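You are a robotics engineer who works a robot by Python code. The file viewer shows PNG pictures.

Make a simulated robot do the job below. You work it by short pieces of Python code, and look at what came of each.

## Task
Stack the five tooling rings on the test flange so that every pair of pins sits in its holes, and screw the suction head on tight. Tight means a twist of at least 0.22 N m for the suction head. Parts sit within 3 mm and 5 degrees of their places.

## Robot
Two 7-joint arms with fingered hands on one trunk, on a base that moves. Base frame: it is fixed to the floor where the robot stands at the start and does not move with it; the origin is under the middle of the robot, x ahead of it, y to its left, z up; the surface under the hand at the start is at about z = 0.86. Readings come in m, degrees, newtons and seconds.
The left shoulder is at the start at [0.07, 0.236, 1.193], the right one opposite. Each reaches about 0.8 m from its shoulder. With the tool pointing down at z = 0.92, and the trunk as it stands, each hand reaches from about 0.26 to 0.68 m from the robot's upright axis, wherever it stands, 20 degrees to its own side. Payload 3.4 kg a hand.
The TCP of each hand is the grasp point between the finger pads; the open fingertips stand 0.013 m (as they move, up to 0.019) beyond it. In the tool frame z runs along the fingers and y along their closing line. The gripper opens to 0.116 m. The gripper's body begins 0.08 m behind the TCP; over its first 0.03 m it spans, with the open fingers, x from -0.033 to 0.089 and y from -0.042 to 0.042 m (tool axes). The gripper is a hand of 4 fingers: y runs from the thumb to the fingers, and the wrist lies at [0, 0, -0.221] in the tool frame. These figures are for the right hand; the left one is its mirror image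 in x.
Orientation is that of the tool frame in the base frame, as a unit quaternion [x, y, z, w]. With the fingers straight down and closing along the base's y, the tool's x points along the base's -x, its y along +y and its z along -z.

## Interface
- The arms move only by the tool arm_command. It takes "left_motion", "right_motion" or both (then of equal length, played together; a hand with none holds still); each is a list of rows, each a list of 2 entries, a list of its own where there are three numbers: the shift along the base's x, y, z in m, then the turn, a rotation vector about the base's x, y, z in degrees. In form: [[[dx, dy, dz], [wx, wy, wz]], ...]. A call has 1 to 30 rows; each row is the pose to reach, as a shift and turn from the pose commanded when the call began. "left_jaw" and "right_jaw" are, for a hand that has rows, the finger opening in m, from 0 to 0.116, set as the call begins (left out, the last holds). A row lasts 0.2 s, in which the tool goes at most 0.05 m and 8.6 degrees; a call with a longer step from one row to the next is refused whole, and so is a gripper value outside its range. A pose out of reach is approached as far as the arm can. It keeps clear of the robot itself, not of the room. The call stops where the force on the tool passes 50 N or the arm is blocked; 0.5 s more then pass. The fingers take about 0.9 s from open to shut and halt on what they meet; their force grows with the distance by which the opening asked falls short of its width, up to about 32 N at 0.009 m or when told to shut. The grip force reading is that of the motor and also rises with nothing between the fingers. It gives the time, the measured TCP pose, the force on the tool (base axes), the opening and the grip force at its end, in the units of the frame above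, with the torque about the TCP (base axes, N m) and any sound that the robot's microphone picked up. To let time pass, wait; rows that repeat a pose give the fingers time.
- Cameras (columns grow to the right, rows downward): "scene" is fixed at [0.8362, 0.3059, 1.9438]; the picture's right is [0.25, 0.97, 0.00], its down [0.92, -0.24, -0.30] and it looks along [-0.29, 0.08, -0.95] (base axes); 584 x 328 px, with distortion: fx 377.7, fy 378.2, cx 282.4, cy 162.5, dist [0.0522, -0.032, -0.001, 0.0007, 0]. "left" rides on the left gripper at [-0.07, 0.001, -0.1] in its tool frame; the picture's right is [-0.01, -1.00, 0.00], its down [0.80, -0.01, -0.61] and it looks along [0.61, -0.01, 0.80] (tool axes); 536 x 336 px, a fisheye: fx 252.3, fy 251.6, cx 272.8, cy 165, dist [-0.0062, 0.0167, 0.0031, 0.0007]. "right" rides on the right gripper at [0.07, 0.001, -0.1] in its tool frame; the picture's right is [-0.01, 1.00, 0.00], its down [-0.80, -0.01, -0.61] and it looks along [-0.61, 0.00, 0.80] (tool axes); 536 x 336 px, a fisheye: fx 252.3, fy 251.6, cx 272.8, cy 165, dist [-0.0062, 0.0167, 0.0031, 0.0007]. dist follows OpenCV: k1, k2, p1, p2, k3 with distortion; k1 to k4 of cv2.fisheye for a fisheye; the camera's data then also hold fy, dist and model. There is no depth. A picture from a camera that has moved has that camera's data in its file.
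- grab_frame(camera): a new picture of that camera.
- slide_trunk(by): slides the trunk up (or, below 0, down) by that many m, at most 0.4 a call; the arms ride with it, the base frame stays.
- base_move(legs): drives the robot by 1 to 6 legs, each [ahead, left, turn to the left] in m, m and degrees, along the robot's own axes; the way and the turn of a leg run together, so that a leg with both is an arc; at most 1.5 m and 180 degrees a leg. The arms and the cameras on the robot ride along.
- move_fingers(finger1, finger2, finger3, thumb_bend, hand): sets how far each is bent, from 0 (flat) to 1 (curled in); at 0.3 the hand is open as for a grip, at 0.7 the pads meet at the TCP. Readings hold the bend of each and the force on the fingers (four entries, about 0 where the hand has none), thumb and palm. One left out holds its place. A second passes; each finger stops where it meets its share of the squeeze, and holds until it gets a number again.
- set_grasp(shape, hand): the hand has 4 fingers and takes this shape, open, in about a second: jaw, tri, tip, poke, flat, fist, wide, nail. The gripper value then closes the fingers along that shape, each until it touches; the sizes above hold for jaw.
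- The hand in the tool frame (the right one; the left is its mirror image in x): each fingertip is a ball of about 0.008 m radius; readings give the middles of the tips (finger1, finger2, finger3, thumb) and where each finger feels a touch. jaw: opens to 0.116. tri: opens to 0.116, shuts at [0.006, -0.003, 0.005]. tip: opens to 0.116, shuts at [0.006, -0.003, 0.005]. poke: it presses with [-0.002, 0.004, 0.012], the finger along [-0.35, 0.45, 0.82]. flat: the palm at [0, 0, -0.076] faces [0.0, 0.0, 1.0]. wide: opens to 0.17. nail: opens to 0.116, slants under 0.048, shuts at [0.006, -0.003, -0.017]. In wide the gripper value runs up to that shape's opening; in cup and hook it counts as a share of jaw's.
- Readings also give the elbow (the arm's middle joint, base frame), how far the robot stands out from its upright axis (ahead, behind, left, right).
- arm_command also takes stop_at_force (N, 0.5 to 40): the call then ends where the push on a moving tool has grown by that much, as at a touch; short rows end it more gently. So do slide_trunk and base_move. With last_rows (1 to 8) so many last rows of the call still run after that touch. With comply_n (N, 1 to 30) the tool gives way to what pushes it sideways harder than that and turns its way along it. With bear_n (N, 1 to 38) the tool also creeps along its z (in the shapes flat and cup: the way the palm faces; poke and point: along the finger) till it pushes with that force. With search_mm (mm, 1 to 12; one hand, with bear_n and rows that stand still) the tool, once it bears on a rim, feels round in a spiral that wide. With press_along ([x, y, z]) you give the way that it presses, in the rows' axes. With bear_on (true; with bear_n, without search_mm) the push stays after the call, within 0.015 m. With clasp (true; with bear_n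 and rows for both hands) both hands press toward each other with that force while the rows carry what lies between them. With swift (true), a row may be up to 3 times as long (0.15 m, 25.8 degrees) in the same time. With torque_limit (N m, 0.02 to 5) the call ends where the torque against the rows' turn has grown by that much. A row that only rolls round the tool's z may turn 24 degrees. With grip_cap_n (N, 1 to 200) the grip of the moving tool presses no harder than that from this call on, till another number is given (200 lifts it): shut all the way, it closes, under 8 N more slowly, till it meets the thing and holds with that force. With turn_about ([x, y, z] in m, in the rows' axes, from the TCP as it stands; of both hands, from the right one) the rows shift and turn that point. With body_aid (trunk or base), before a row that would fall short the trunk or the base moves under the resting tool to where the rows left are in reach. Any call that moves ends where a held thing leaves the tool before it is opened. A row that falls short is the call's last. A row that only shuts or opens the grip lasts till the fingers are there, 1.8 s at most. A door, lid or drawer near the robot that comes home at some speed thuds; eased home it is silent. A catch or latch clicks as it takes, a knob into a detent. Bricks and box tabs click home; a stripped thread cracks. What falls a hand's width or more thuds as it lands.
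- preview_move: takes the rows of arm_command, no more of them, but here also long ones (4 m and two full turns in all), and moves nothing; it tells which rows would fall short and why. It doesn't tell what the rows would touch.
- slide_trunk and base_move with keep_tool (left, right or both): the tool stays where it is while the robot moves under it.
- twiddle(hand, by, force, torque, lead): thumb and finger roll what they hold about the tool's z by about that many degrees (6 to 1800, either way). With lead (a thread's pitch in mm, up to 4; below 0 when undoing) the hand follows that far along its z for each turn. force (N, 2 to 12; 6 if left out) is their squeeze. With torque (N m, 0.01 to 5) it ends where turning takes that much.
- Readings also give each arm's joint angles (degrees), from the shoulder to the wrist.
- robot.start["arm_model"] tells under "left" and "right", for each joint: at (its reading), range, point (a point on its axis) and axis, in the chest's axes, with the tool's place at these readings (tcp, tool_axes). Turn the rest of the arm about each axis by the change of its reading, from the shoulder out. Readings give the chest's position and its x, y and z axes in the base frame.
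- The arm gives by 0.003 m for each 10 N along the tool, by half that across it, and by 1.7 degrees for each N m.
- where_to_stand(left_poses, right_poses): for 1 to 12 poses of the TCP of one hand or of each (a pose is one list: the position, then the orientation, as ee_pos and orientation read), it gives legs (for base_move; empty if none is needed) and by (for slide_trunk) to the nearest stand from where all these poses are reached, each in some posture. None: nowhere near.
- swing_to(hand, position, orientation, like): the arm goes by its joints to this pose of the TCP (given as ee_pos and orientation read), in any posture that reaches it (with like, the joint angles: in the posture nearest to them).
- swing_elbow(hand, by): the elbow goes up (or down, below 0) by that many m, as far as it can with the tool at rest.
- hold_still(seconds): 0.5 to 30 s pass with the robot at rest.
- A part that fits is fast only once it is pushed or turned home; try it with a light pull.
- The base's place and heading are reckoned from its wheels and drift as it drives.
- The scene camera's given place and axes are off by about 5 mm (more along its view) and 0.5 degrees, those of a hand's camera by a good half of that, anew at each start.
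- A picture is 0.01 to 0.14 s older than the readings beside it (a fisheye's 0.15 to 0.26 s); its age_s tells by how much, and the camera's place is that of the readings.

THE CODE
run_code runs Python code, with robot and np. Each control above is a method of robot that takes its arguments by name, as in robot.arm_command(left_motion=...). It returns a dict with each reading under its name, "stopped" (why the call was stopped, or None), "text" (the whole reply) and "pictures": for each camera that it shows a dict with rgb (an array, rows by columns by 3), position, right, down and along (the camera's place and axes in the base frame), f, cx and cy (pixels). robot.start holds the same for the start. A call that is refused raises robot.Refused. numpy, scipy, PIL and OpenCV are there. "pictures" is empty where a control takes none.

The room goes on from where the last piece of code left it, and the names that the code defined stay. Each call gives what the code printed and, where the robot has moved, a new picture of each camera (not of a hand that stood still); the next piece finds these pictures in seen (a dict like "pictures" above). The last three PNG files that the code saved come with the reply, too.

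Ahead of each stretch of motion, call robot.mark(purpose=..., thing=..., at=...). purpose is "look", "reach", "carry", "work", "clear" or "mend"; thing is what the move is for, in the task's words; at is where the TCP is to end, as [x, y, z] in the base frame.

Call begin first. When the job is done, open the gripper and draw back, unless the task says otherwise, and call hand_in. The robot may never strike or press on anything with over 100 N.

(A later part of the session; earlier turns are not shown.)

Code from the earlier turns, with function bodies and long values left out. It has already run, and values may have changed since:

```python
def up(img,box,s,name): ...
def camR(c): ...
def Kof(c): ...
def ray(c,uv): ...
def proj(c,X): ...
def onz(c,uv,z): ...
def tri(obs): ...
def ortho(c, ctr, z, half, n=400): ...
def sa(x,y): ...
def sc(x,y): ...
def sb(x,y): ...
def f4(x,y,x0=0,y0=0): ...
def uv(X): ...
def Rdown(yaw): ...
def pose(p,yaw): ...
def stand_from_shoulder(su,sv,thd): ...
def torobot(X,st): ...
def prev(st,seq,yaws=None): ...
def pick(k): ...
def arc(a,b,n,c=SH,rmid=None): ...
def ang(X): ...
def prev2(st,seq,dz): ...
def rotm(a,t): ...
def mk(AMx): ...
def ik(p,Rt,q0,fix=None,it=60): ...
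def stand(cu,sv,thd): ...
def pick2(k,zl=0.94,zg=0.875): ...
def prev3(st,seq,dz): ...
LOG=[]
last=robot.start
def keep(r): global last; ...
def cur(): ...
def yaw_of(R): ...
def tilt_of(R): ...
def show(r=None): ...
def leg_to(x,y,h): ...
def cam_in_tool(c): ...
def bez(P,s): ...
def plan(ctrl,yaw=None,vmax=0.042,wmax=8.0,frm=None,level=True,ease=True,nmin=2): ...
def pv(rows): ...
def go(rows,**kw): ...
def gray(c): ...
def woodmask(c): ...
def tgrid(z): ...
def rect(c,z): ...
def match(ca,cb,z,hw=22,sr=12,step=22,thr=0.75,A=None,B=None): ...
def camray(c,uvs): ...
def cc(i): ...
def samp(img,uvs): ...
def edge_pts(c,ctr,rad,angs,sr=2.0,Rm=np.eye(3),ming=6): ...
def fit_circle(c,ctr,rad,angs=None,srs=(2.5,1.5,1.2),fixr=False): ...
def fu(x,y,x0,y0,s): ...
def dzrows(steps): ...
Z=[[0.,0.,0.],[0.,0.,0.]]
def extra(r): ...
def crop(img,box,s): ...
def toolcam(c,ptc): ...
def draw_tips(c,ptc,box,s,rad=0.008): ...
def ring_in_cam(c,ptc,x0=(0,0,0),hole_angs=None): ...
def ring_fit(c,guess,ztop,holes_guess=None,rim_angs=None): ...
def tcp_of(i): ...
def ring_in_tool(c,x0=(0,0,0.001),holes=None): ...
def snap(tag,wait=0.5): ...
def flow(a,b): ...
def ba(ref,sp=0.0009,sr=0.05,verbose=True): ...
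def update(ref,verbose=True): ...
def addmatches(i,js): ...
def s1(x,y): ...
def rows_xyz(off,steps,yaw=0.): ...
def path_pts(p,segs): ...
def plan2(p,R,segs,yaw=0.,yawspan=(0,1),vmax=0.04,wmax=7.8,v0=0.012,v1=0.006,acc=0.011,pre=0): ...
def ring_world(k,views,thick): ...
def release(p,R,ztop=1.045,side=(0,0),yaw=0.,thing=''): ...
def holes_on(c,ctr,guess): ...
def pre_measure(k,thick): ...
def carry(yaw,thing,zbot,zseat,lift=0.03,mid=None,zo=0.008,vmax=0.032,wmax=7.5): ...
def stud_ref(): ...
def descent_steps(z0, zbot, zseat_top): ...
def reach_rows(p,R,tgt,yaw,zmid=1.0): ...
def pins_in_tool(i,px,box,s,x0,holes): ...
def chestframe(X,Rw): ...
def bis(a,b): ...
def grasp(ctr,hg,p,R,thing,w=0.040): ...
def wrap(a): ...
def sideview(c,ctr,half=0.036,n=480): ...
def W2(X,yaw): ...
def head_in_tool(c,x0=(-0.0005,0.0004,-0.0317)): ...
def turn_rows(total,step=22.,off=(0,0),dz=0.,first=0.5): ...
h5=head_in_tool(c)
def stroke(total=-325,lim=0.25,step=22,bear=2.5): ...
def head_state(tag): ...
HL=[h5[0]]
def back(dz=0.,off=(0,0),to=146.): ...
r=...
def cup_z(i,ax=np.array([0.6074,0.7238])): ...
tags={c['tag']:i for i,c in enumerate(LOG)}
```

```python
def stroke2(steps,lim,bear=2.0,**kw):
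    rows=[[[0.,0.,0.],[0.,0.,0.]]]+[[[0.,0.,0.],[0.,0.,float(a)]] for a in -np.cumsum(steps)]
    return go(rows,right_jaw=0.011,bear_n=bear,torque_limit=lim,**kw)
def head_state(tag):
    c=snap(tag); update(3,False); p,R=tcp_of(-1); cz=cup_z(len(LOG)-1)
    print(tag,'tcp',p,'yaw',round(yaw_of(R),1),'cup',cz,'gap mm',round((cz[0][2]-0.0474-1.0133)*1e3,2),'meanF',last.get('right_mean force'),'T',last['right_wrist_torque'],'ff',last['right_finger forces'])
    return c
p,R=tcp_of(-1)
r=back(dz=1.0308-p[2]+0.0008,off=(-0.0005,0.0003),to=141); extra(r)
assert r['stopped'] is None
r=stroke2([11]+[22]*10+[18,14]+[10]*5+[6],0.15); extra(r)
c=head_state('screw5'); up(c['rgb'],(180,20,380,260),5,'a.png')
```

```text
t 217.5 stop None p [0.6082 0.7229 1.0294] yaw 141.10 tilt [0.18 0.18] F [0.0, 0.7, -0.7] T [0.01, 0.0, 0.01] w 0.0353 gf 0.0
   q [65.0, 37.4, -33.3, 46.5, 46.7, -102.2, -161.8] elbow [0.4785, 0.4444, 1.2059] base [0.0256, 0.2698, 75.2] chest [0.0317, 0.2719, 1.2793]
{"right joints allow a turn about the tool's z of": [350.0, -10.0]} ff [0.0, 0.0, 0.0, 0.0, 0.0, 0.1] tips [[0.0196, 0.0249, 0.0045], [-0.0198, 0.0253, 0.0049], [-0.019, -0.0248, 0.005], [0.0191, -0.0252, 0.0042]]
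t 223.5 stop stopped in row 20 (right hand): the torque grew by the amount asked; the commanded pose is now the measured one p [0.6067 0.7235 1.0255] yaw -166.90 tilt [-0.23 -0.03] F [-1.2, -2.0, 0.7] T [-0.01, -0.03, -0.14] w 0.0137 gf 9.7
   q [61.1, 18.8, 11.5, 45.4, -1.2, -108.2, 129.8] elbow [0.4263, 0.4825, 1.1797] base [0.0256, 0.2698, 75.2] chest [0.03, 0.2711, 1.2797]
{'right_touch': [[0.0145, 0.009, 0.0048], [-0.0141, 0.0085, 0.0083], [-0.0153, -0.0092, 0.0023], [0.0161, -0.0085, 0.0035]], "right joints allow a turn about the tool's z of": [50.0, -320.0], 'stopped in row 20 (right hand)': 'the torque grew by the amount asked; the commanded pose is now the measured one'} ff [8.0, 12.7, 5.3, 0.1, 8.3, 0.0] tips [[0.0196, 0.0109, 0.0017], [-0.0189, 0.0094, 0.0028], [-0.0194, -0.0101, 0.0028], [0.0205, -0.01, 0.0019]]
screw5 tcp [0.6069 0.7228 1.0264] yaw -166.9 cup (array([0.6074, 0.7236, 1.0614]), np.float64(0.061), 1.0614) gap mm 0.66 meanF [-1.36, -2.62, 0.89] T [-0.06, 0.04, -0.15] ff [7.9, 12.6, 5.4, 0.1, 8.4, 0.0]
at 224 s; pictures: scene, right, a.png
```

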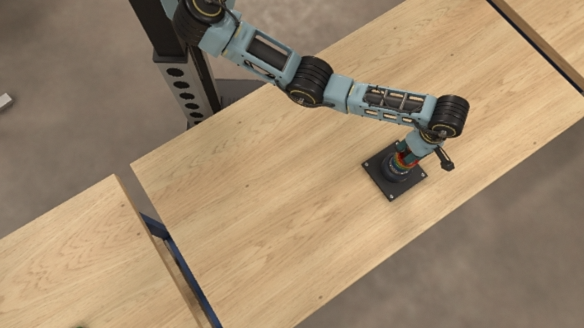

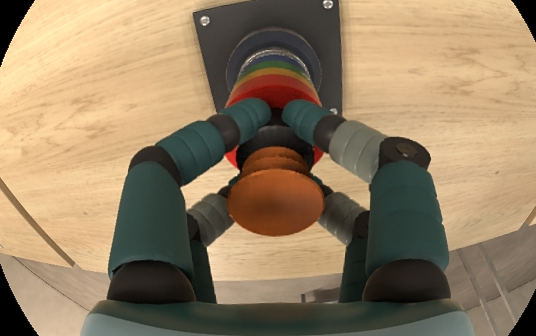

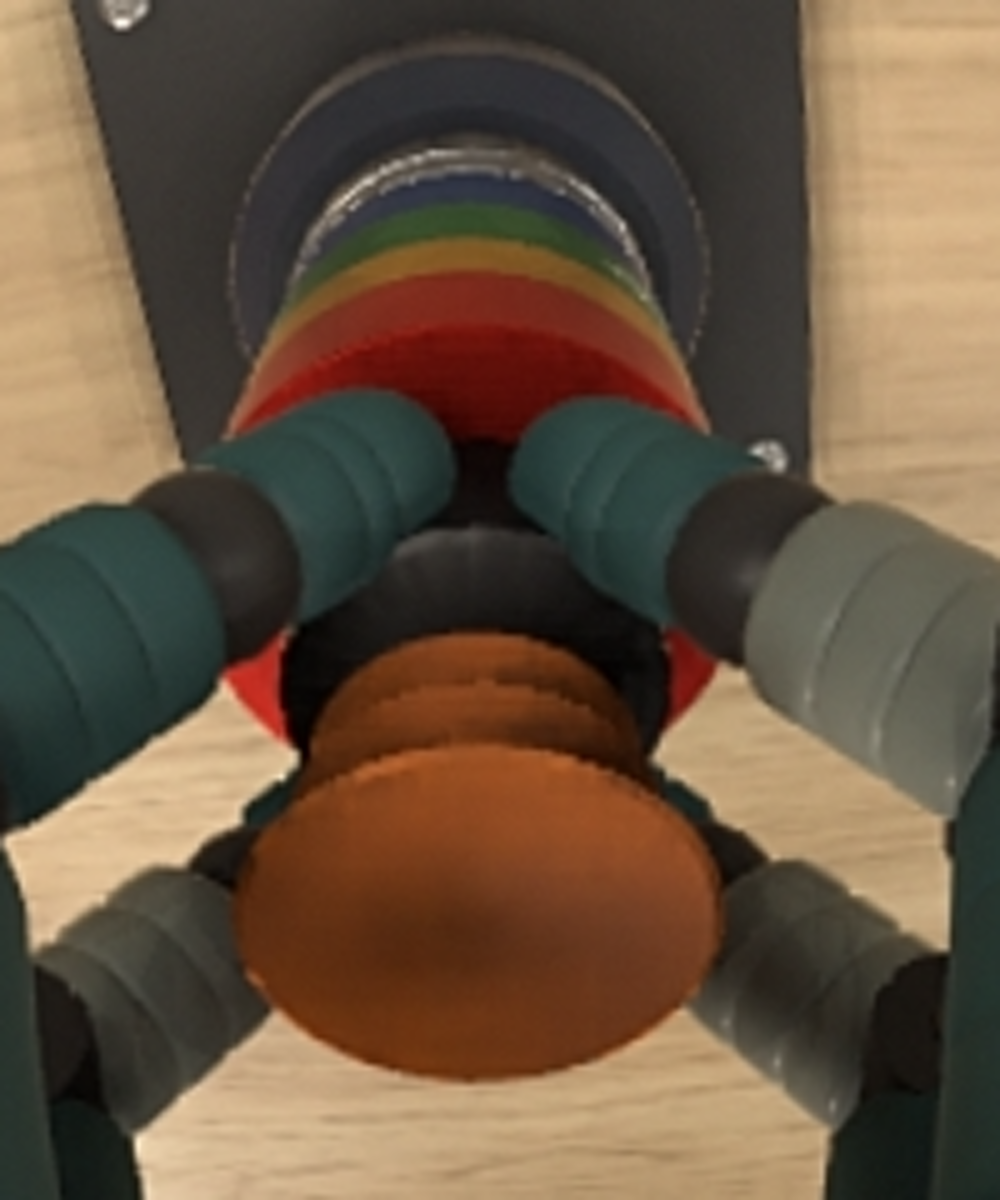

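```python
p,R=tcp_of(-1)
r=back(dz=1.0305-p[2]+0.0005,off=(0.0003,0.0004),to=-75); extra(r)
assert r['stopped'] is None
r=go([Z,Z],right_jaw=0.010,grip_cap_n=14); extra(r)
c=head_state('tight0')
r=go([[[0.,0.,0.],[0.,0.,float(a)]] for a in -2.5*np.arange(1,29)],torque_limit=0.32); extra(r)
c=head_state('tight1'); up(c['rgb'],(180,20,380,260),5,'a.png'); up(LOG[-2]['rgb'],(180,20,380,260),5,'b.png')
```

```text
t 225.9 stop None p [0.6079 0.7229 1.0313] yaw -74.22 tilt [ 0.11 -0.23] F [0.1, -0.2, -0.6] T [-0.04, 0.02, 0.01] w 0.0349 gf 0.1
   q [61.2, 24.8, -2.0, 45.3, 14.0, -108.1, 42.8] elbow [0.4454, 0.4691, 1.1864] base [0.0256, 0.2698, 75.2] chest [0.0313, 0.2714, 1.279]
{"right joints allow a turn about the tool's z of": [140.0, -220.0]} ff [0.0, 0.0, 0.0, 0.0, 0.0, 0.0] tips [[0.0187, 0.0252, 0.0035], [-0.0187, 0.025, 0.0053], [-0.019, -0.0249, 0.0054], [0.019, -0.0254, 0.0051]]
t 227.3 stop None p [0.6076 0.7217 1.0291] yaw -74.47 tilt [-0.14 -0.18] F [-0.8, -2.1, 0.8] T [0.0, 0.02, -0.02] w 0.0191 gf 13.9
   q [61.2, 24.7, -2.0, 45.1, 14.0, -107.9, 42.9] elbow [0.4454, 0.4691, 1.1864] base [0.0256, 0.2698, 75.2] chest [0.0313, 0.2712, 1.279]
{'right_mean force': [-0.97, -0.66, 0.0], 'right_touch': [[0.0143, 0.0098, 0.0027], [-0.0135, 0.0108, 0.0031], [-0.0146, -0.0101, 0.0033], [0.0144, -0.011, 0.0027]], "right joints allow a turn about the tool's z of": [140.0, -220.0]} ff [8.8, 9.5, 10.3, 0.0, 8.5, 0.0] tips [[0.0192, 0.0133, 0.002], [-0.0191, 0.0139, 0.0029], [-0.0187, -0.0147, 0.0029], [0.0195, -0.0137, 0.0027]]
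tight0 tcp [0.6089 0.7243 1.03  ] yaw -74.5 cup (array([0.6079, 0.7242, 1.0617]), np.float64(0.07), 1.0615) gap mm 0.97 meanF [-0.97, -1.73, 0.21] T [-0.02, 0.0, -0.03] ff [10.8, 11.0, 12.2, 0.0, 10.0, 0.1]
t 231.2 stop stopped in row 8 (right hand): the torque grew by the amount asked; the commanded pose is now the measured one p [0.6075 0.7214 1.0289] yaw -90.81 tilt [-0.33 -0.16] F [-0.8, -1.8, 0.3] T [-0.02, 0.05, 0.27] w 0.0183 gf 14.4
   q [61.4, 23.7, 0.7, 44.7, 11.1, -108.1, 58.1] elbow [0.4429, 0.475, 1.1875] base [0.0256, 0.2698, 75.2] chest [0.0311, 0.271, 1.279]
{'right_touch': [[0.0151, 0.0099, 0.0021], [-0.0142, 0.0096, 0.0025], [-0.0143, -0.0113, 0.0029], [0.0144, -0.0097, 0.0035]], "right joints allow a turn about the tool's z of": [120.0, -240.0], 'stopped in row 8 (right hand)': 'the torque grew by the amount asked; the commanded pose is now the measured one'} ff [17.2, 10.6, 19.2, 0.0, 9.5, 0.0] tips [[0.0196, 0.0124, 0.0018], [-0.0188, 0.0125, 0.0032], [-0.0191, -0.0133, 0.0027], [0.0199, -0.0131, 0.0033]]
tight1 tcp [0.6086 0.7239 1.03  ] yaw -90.8 cup (array([0.6079, 0.7241, 1.0617]), np.float64(0.062), 1.0614) gap mm 0.99 meanF [-1.79, -1.95, 0.35] T [0.01, 0.01, 0.22] ff [17.2, 10.6, 19.2, 0.0, 9.4, 0.1]
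at 232 s; pictures: scene, right, a.png, b.png
```

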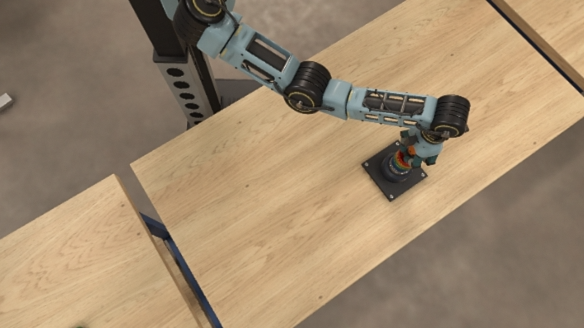

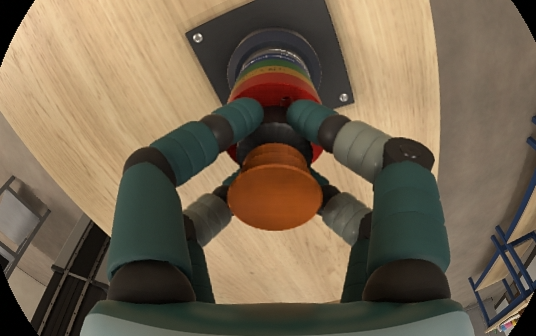

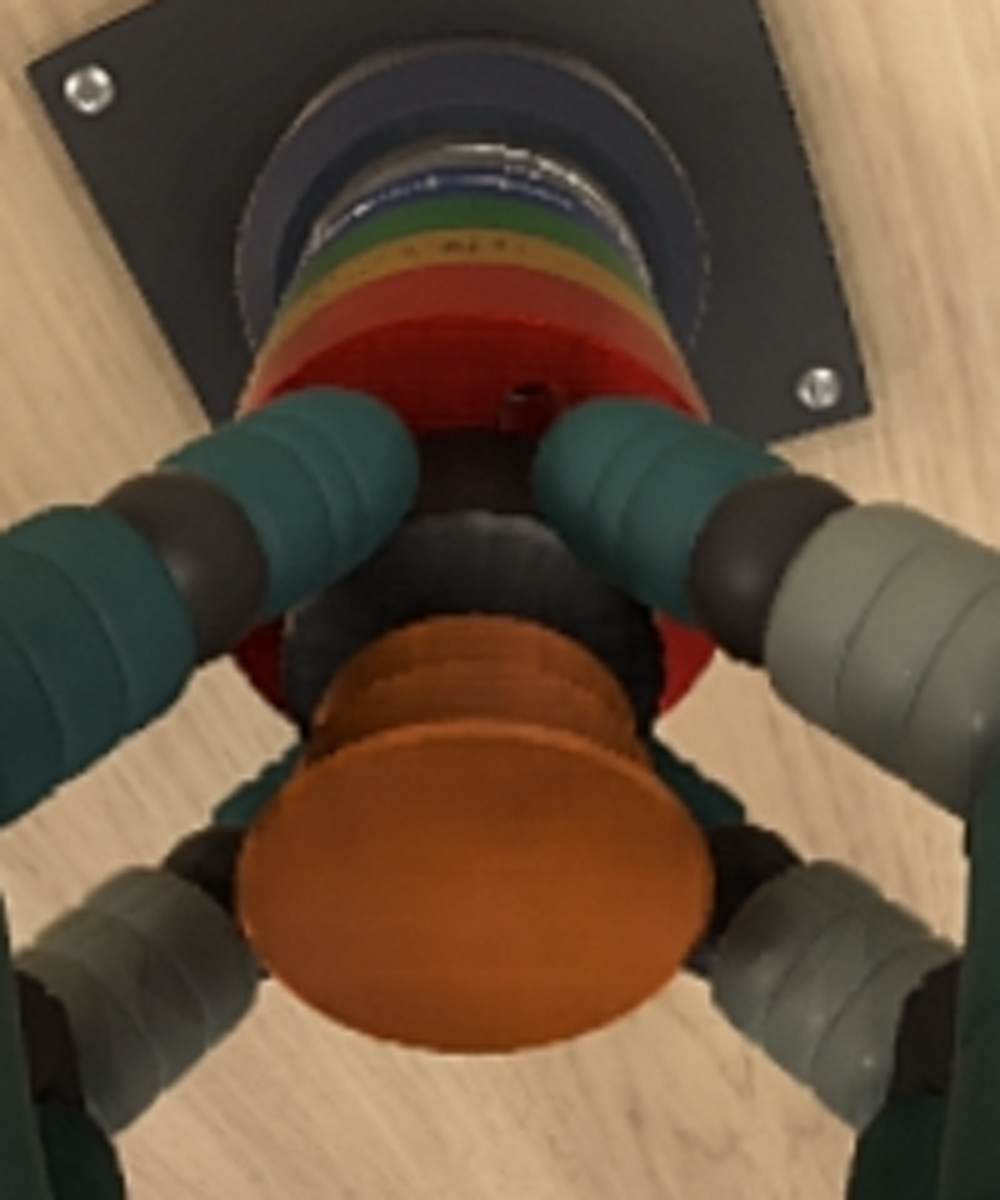

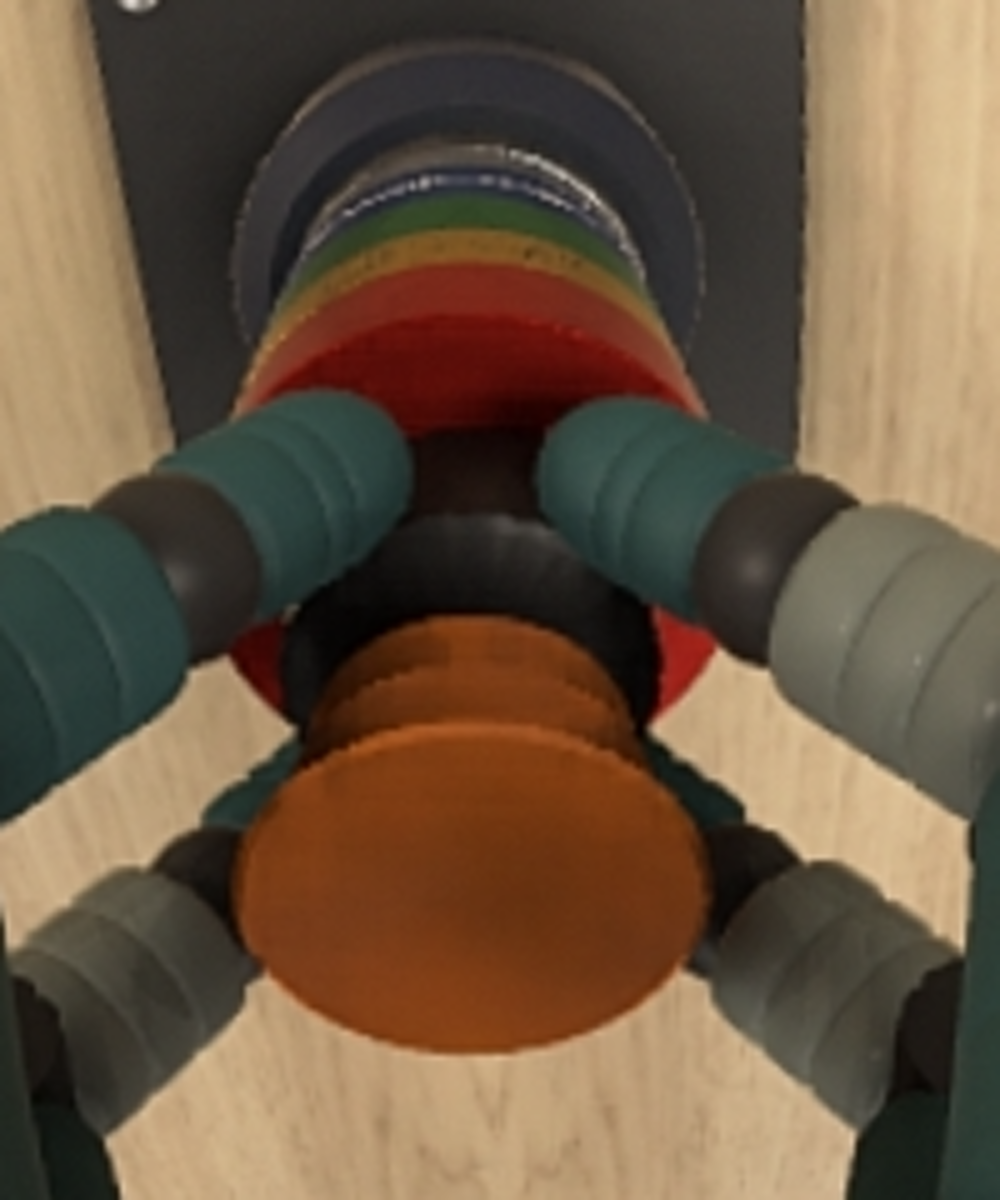

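```python
r=go([[[0.,0.,0.],[0.,0.,float(a)]] for a in -1.0*np.arange(1,8)],torque_limit=0.13); extra(r)
print([l for l in r['text'].split('\n') if 'sound' in l.lower() or 'heard' in l.lower()])
c=head_state('tight2'); up(c['rgb'],(180,20,380,260),5,'a.png')
```

```text
t 234.4 stop None p [0.6076 0.7213 1.0289] yaw -97.06 tilt [-0.42 -0.22] F [-0.9, -2.1, 0.1] T [0.0, 0.04, 0.38] w 0.0182 gf 13.4
   q [61.6, 23.3, 1.7, 44.3, 10.0, -108.1, 63.9] elbow [0.444, 0.4734, 1.189] base [0.0256, 0.2698, 75.2] chest [0.0311, 0.271, 1.279]
{'right_touch': [[0.0153, 0.0103, 0.0013], [-0.0136, 0.0102, 0.0035], [-0.0155, -0.0112, 0.0028], [0.0152, -0.0102, 0.0031]], "right joints allow a turn about the tool's z of": [120.0, -250.0]} ff [19.0, 10.4, 21.3, 0.0, 9.6, 0.0] tips [[0.0197, 0.0125, 0.002], [-0.0188, 0.0125, 0.0032], [-0.0191, -0.0133, 0.0027], [0.0199, -0.0131, 0.0033]]
[]
tight2 tcp [0.6086 0.7237 1.0298] yaw -97.2 cup (array([0.6078, 0.724 , 1.0615]), np.float64(0.073), 1.0612) gap mm 0.77 meanF [-1.48, -2.45, 0.47] T [0.0, -0.01, 0.33] ff [18.9, 10.5, 21.2, 0.1, 9.5, 0.1]
at 235 s; pictures: scene, right, a.png
```

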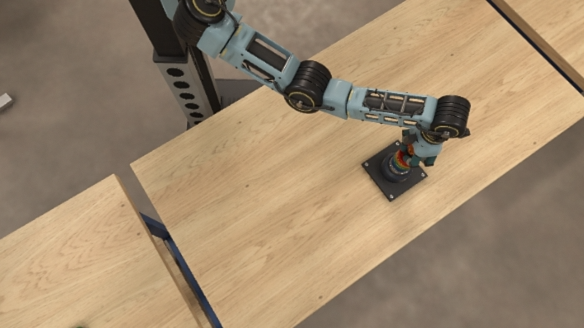

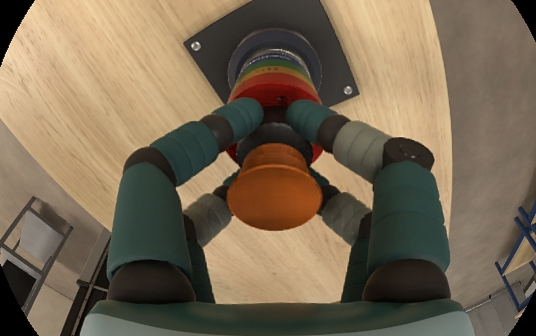

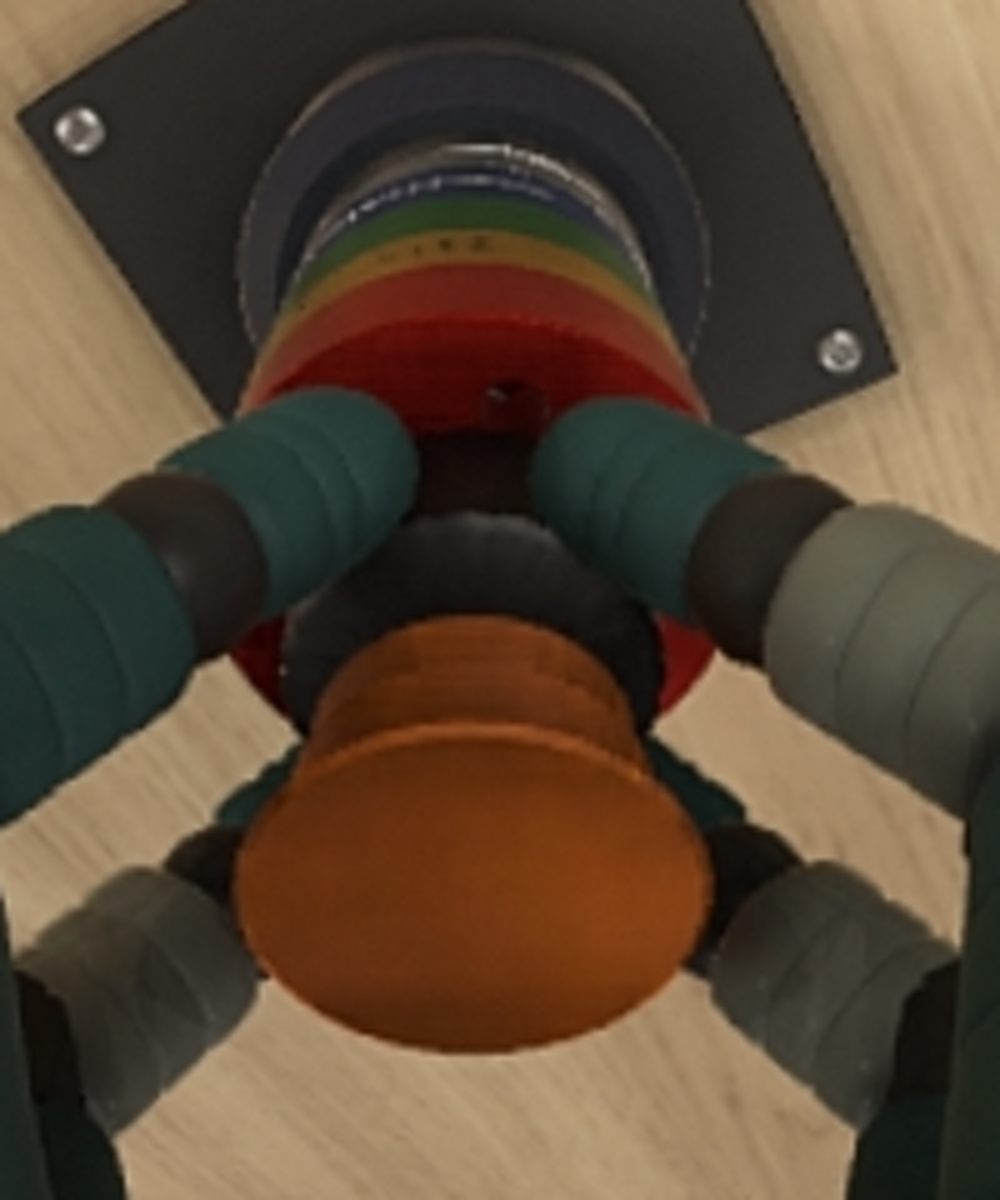

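```python
p,R=tcp_of(-1)
e=np.array([0.585,0.695,1.125])
rows=plan2(p,R,[[p+[0,0,0.055]],[np.r_[p[:2],1.115],e]],yaw=0,pre=0,v0=0.008,v1=0.012,acc=0.008)
rows=[[[0.,0.,0.],[0.,0.,0.]],[[0.,0.,0.001],[0.,0.,0.]]]+rows
if pv(rows):
    robot.mark(purpose='clear',thing='suction head',at=[float(a) for a in e])
    r=go(rows,right_jaw=0.07); extra(r)
    c=snap('final'); up(c['rgb'],(190,10,400,220),5,'a.png')
    update(3,False); c=cc(-1)
    print('cup',cup_z(len(LOG)-1))
    print('red',fit_circle(c,[0.6074,0.7242,1.0132],0.02885,angs=-97+180+np.arange(-100,101,3))[:3])
    s_=robot.grab_frame(camera='scene')['pictures']['scene']; up(s_['rgb'],(345,115,445,215),9,'b.png')
```

```text
preview: every row is in reach
t 238.0 stop None p [0.5842 0.6947 1.1228] yaw -98.03 tilt [0.42 0.21] F [0.2, 0.8, -0.1] T [-0.03, 0.0, -0.02] w 0.0702 gf 0.1
   q [68.3, 45.7, -35.6, 64.6, 56.5, -115.2, 86.9] elbow [0.5025, 0.4212, 1.2284] base [0.0256, 0.2698, 75.2] chest [0.0309, 0.2723, 1.2832]
{"right joints allow a turn about the tool's z of": [80.0, -260.0]} ff [0.0, 0.0, 0.1, 0.0, 0.1, 0.1] tips [[0.019, 0.0426, 0.0046], [-0.0191, 0.0425, 0.0048], [-0.0187, -0.0426, 0.0045], [0.0188, -0.0427, 0.0053]]
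cup (array([0.6079, 0.7237, 1.0618]), np.float64(0.071), 1.063)
red (array([0.6077, 0.7243, 1.0132]), np.float64(0.029142261342647184), np.float64(8.507149841090536e-05))
at 239 s; pictures: scene, right, a.png, b.png
```

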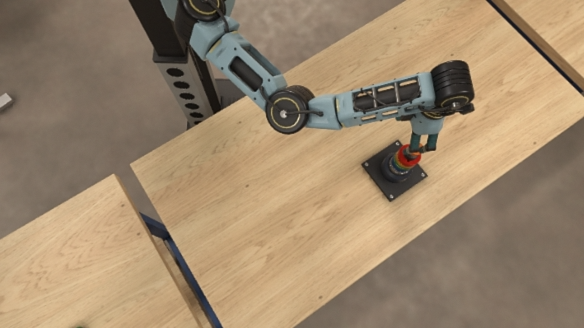

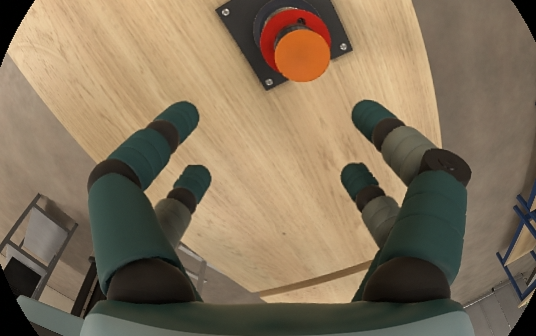

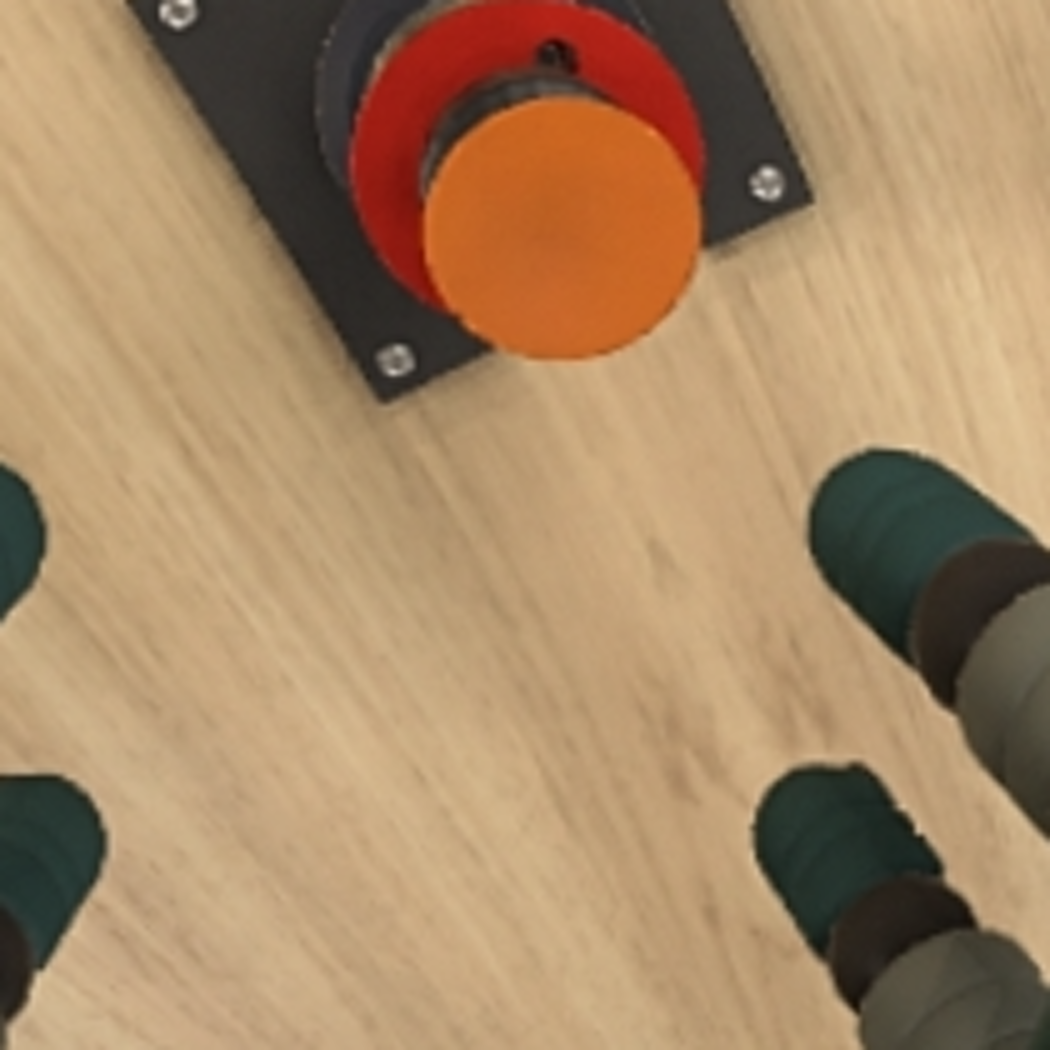

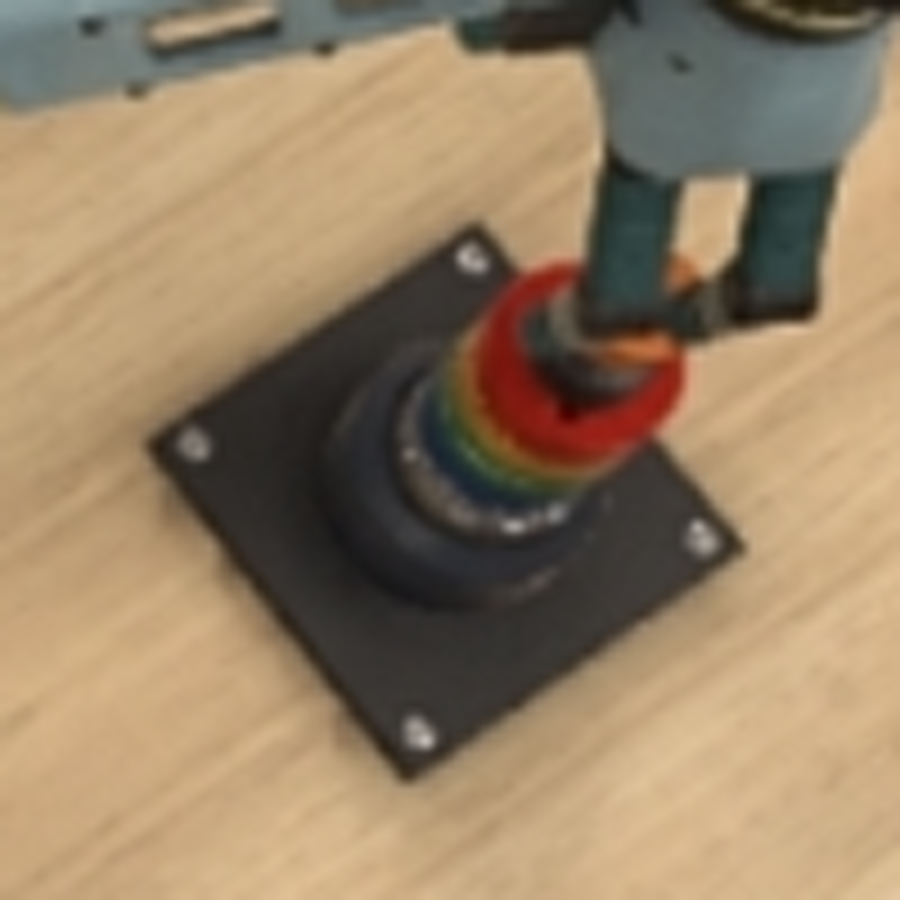

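```python
p,R=tcp_of(-1); e=np.array([0.505,0.585,1.085])
rows=plan2(p,R,[[p+[-0.04,-0.055,-0.002],e]],vmax=0.035)
if pv(rows):
    robot.mark(purpose='clear',thing='suction head',at=[float(a) for a in e])
    r=go(rows,right_jaw=0.1)
    s_=robot.grab_frame(camera='scene')['pictures']['scene']; up(s_['rgb'],(345,115,445,215),9,'b.png')
```

```text
preview: every row is in reach
t 240.5 stop None p [0.5037 0.5852 1.0847] yaw -98.03 tilt [-0.09 -0.08] F [-1.1, -0.4, -0.8] T [-0.01, 0.0, -0.02] w 0.0999 gf 0.1
   q [52.6, 75.9, -43.4, 109.2, 85.2, -102.1, 112.5] elbow [0.5504, 0.2868, 1.2467] base [0.0256, 0.2698, 75.2] chest [0.0316, 0.2715, 1.2807]
at 241 s; pictures: scene, right, b.png
```

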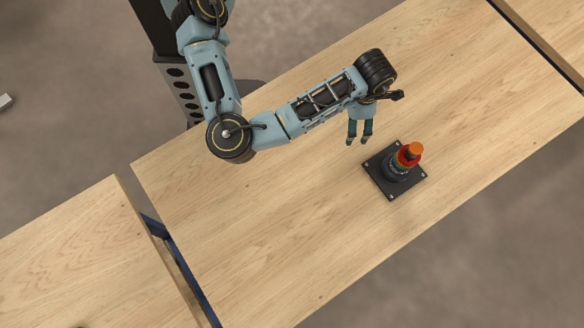

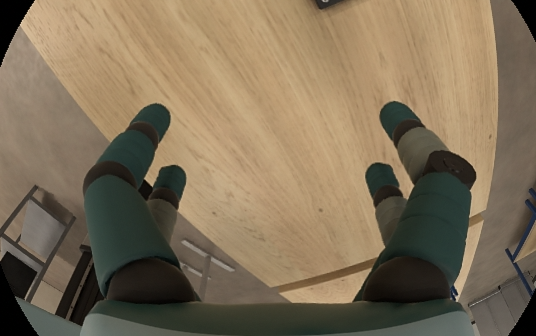

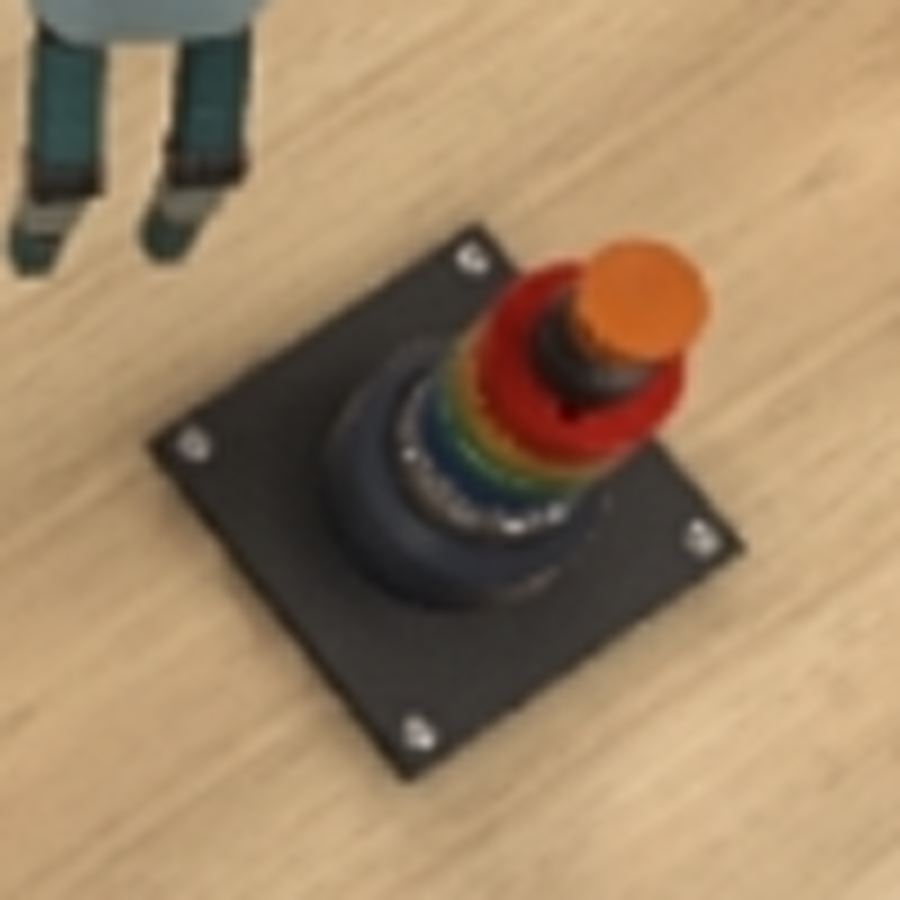

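Request:
hand_in()

```text
Handed in.
```

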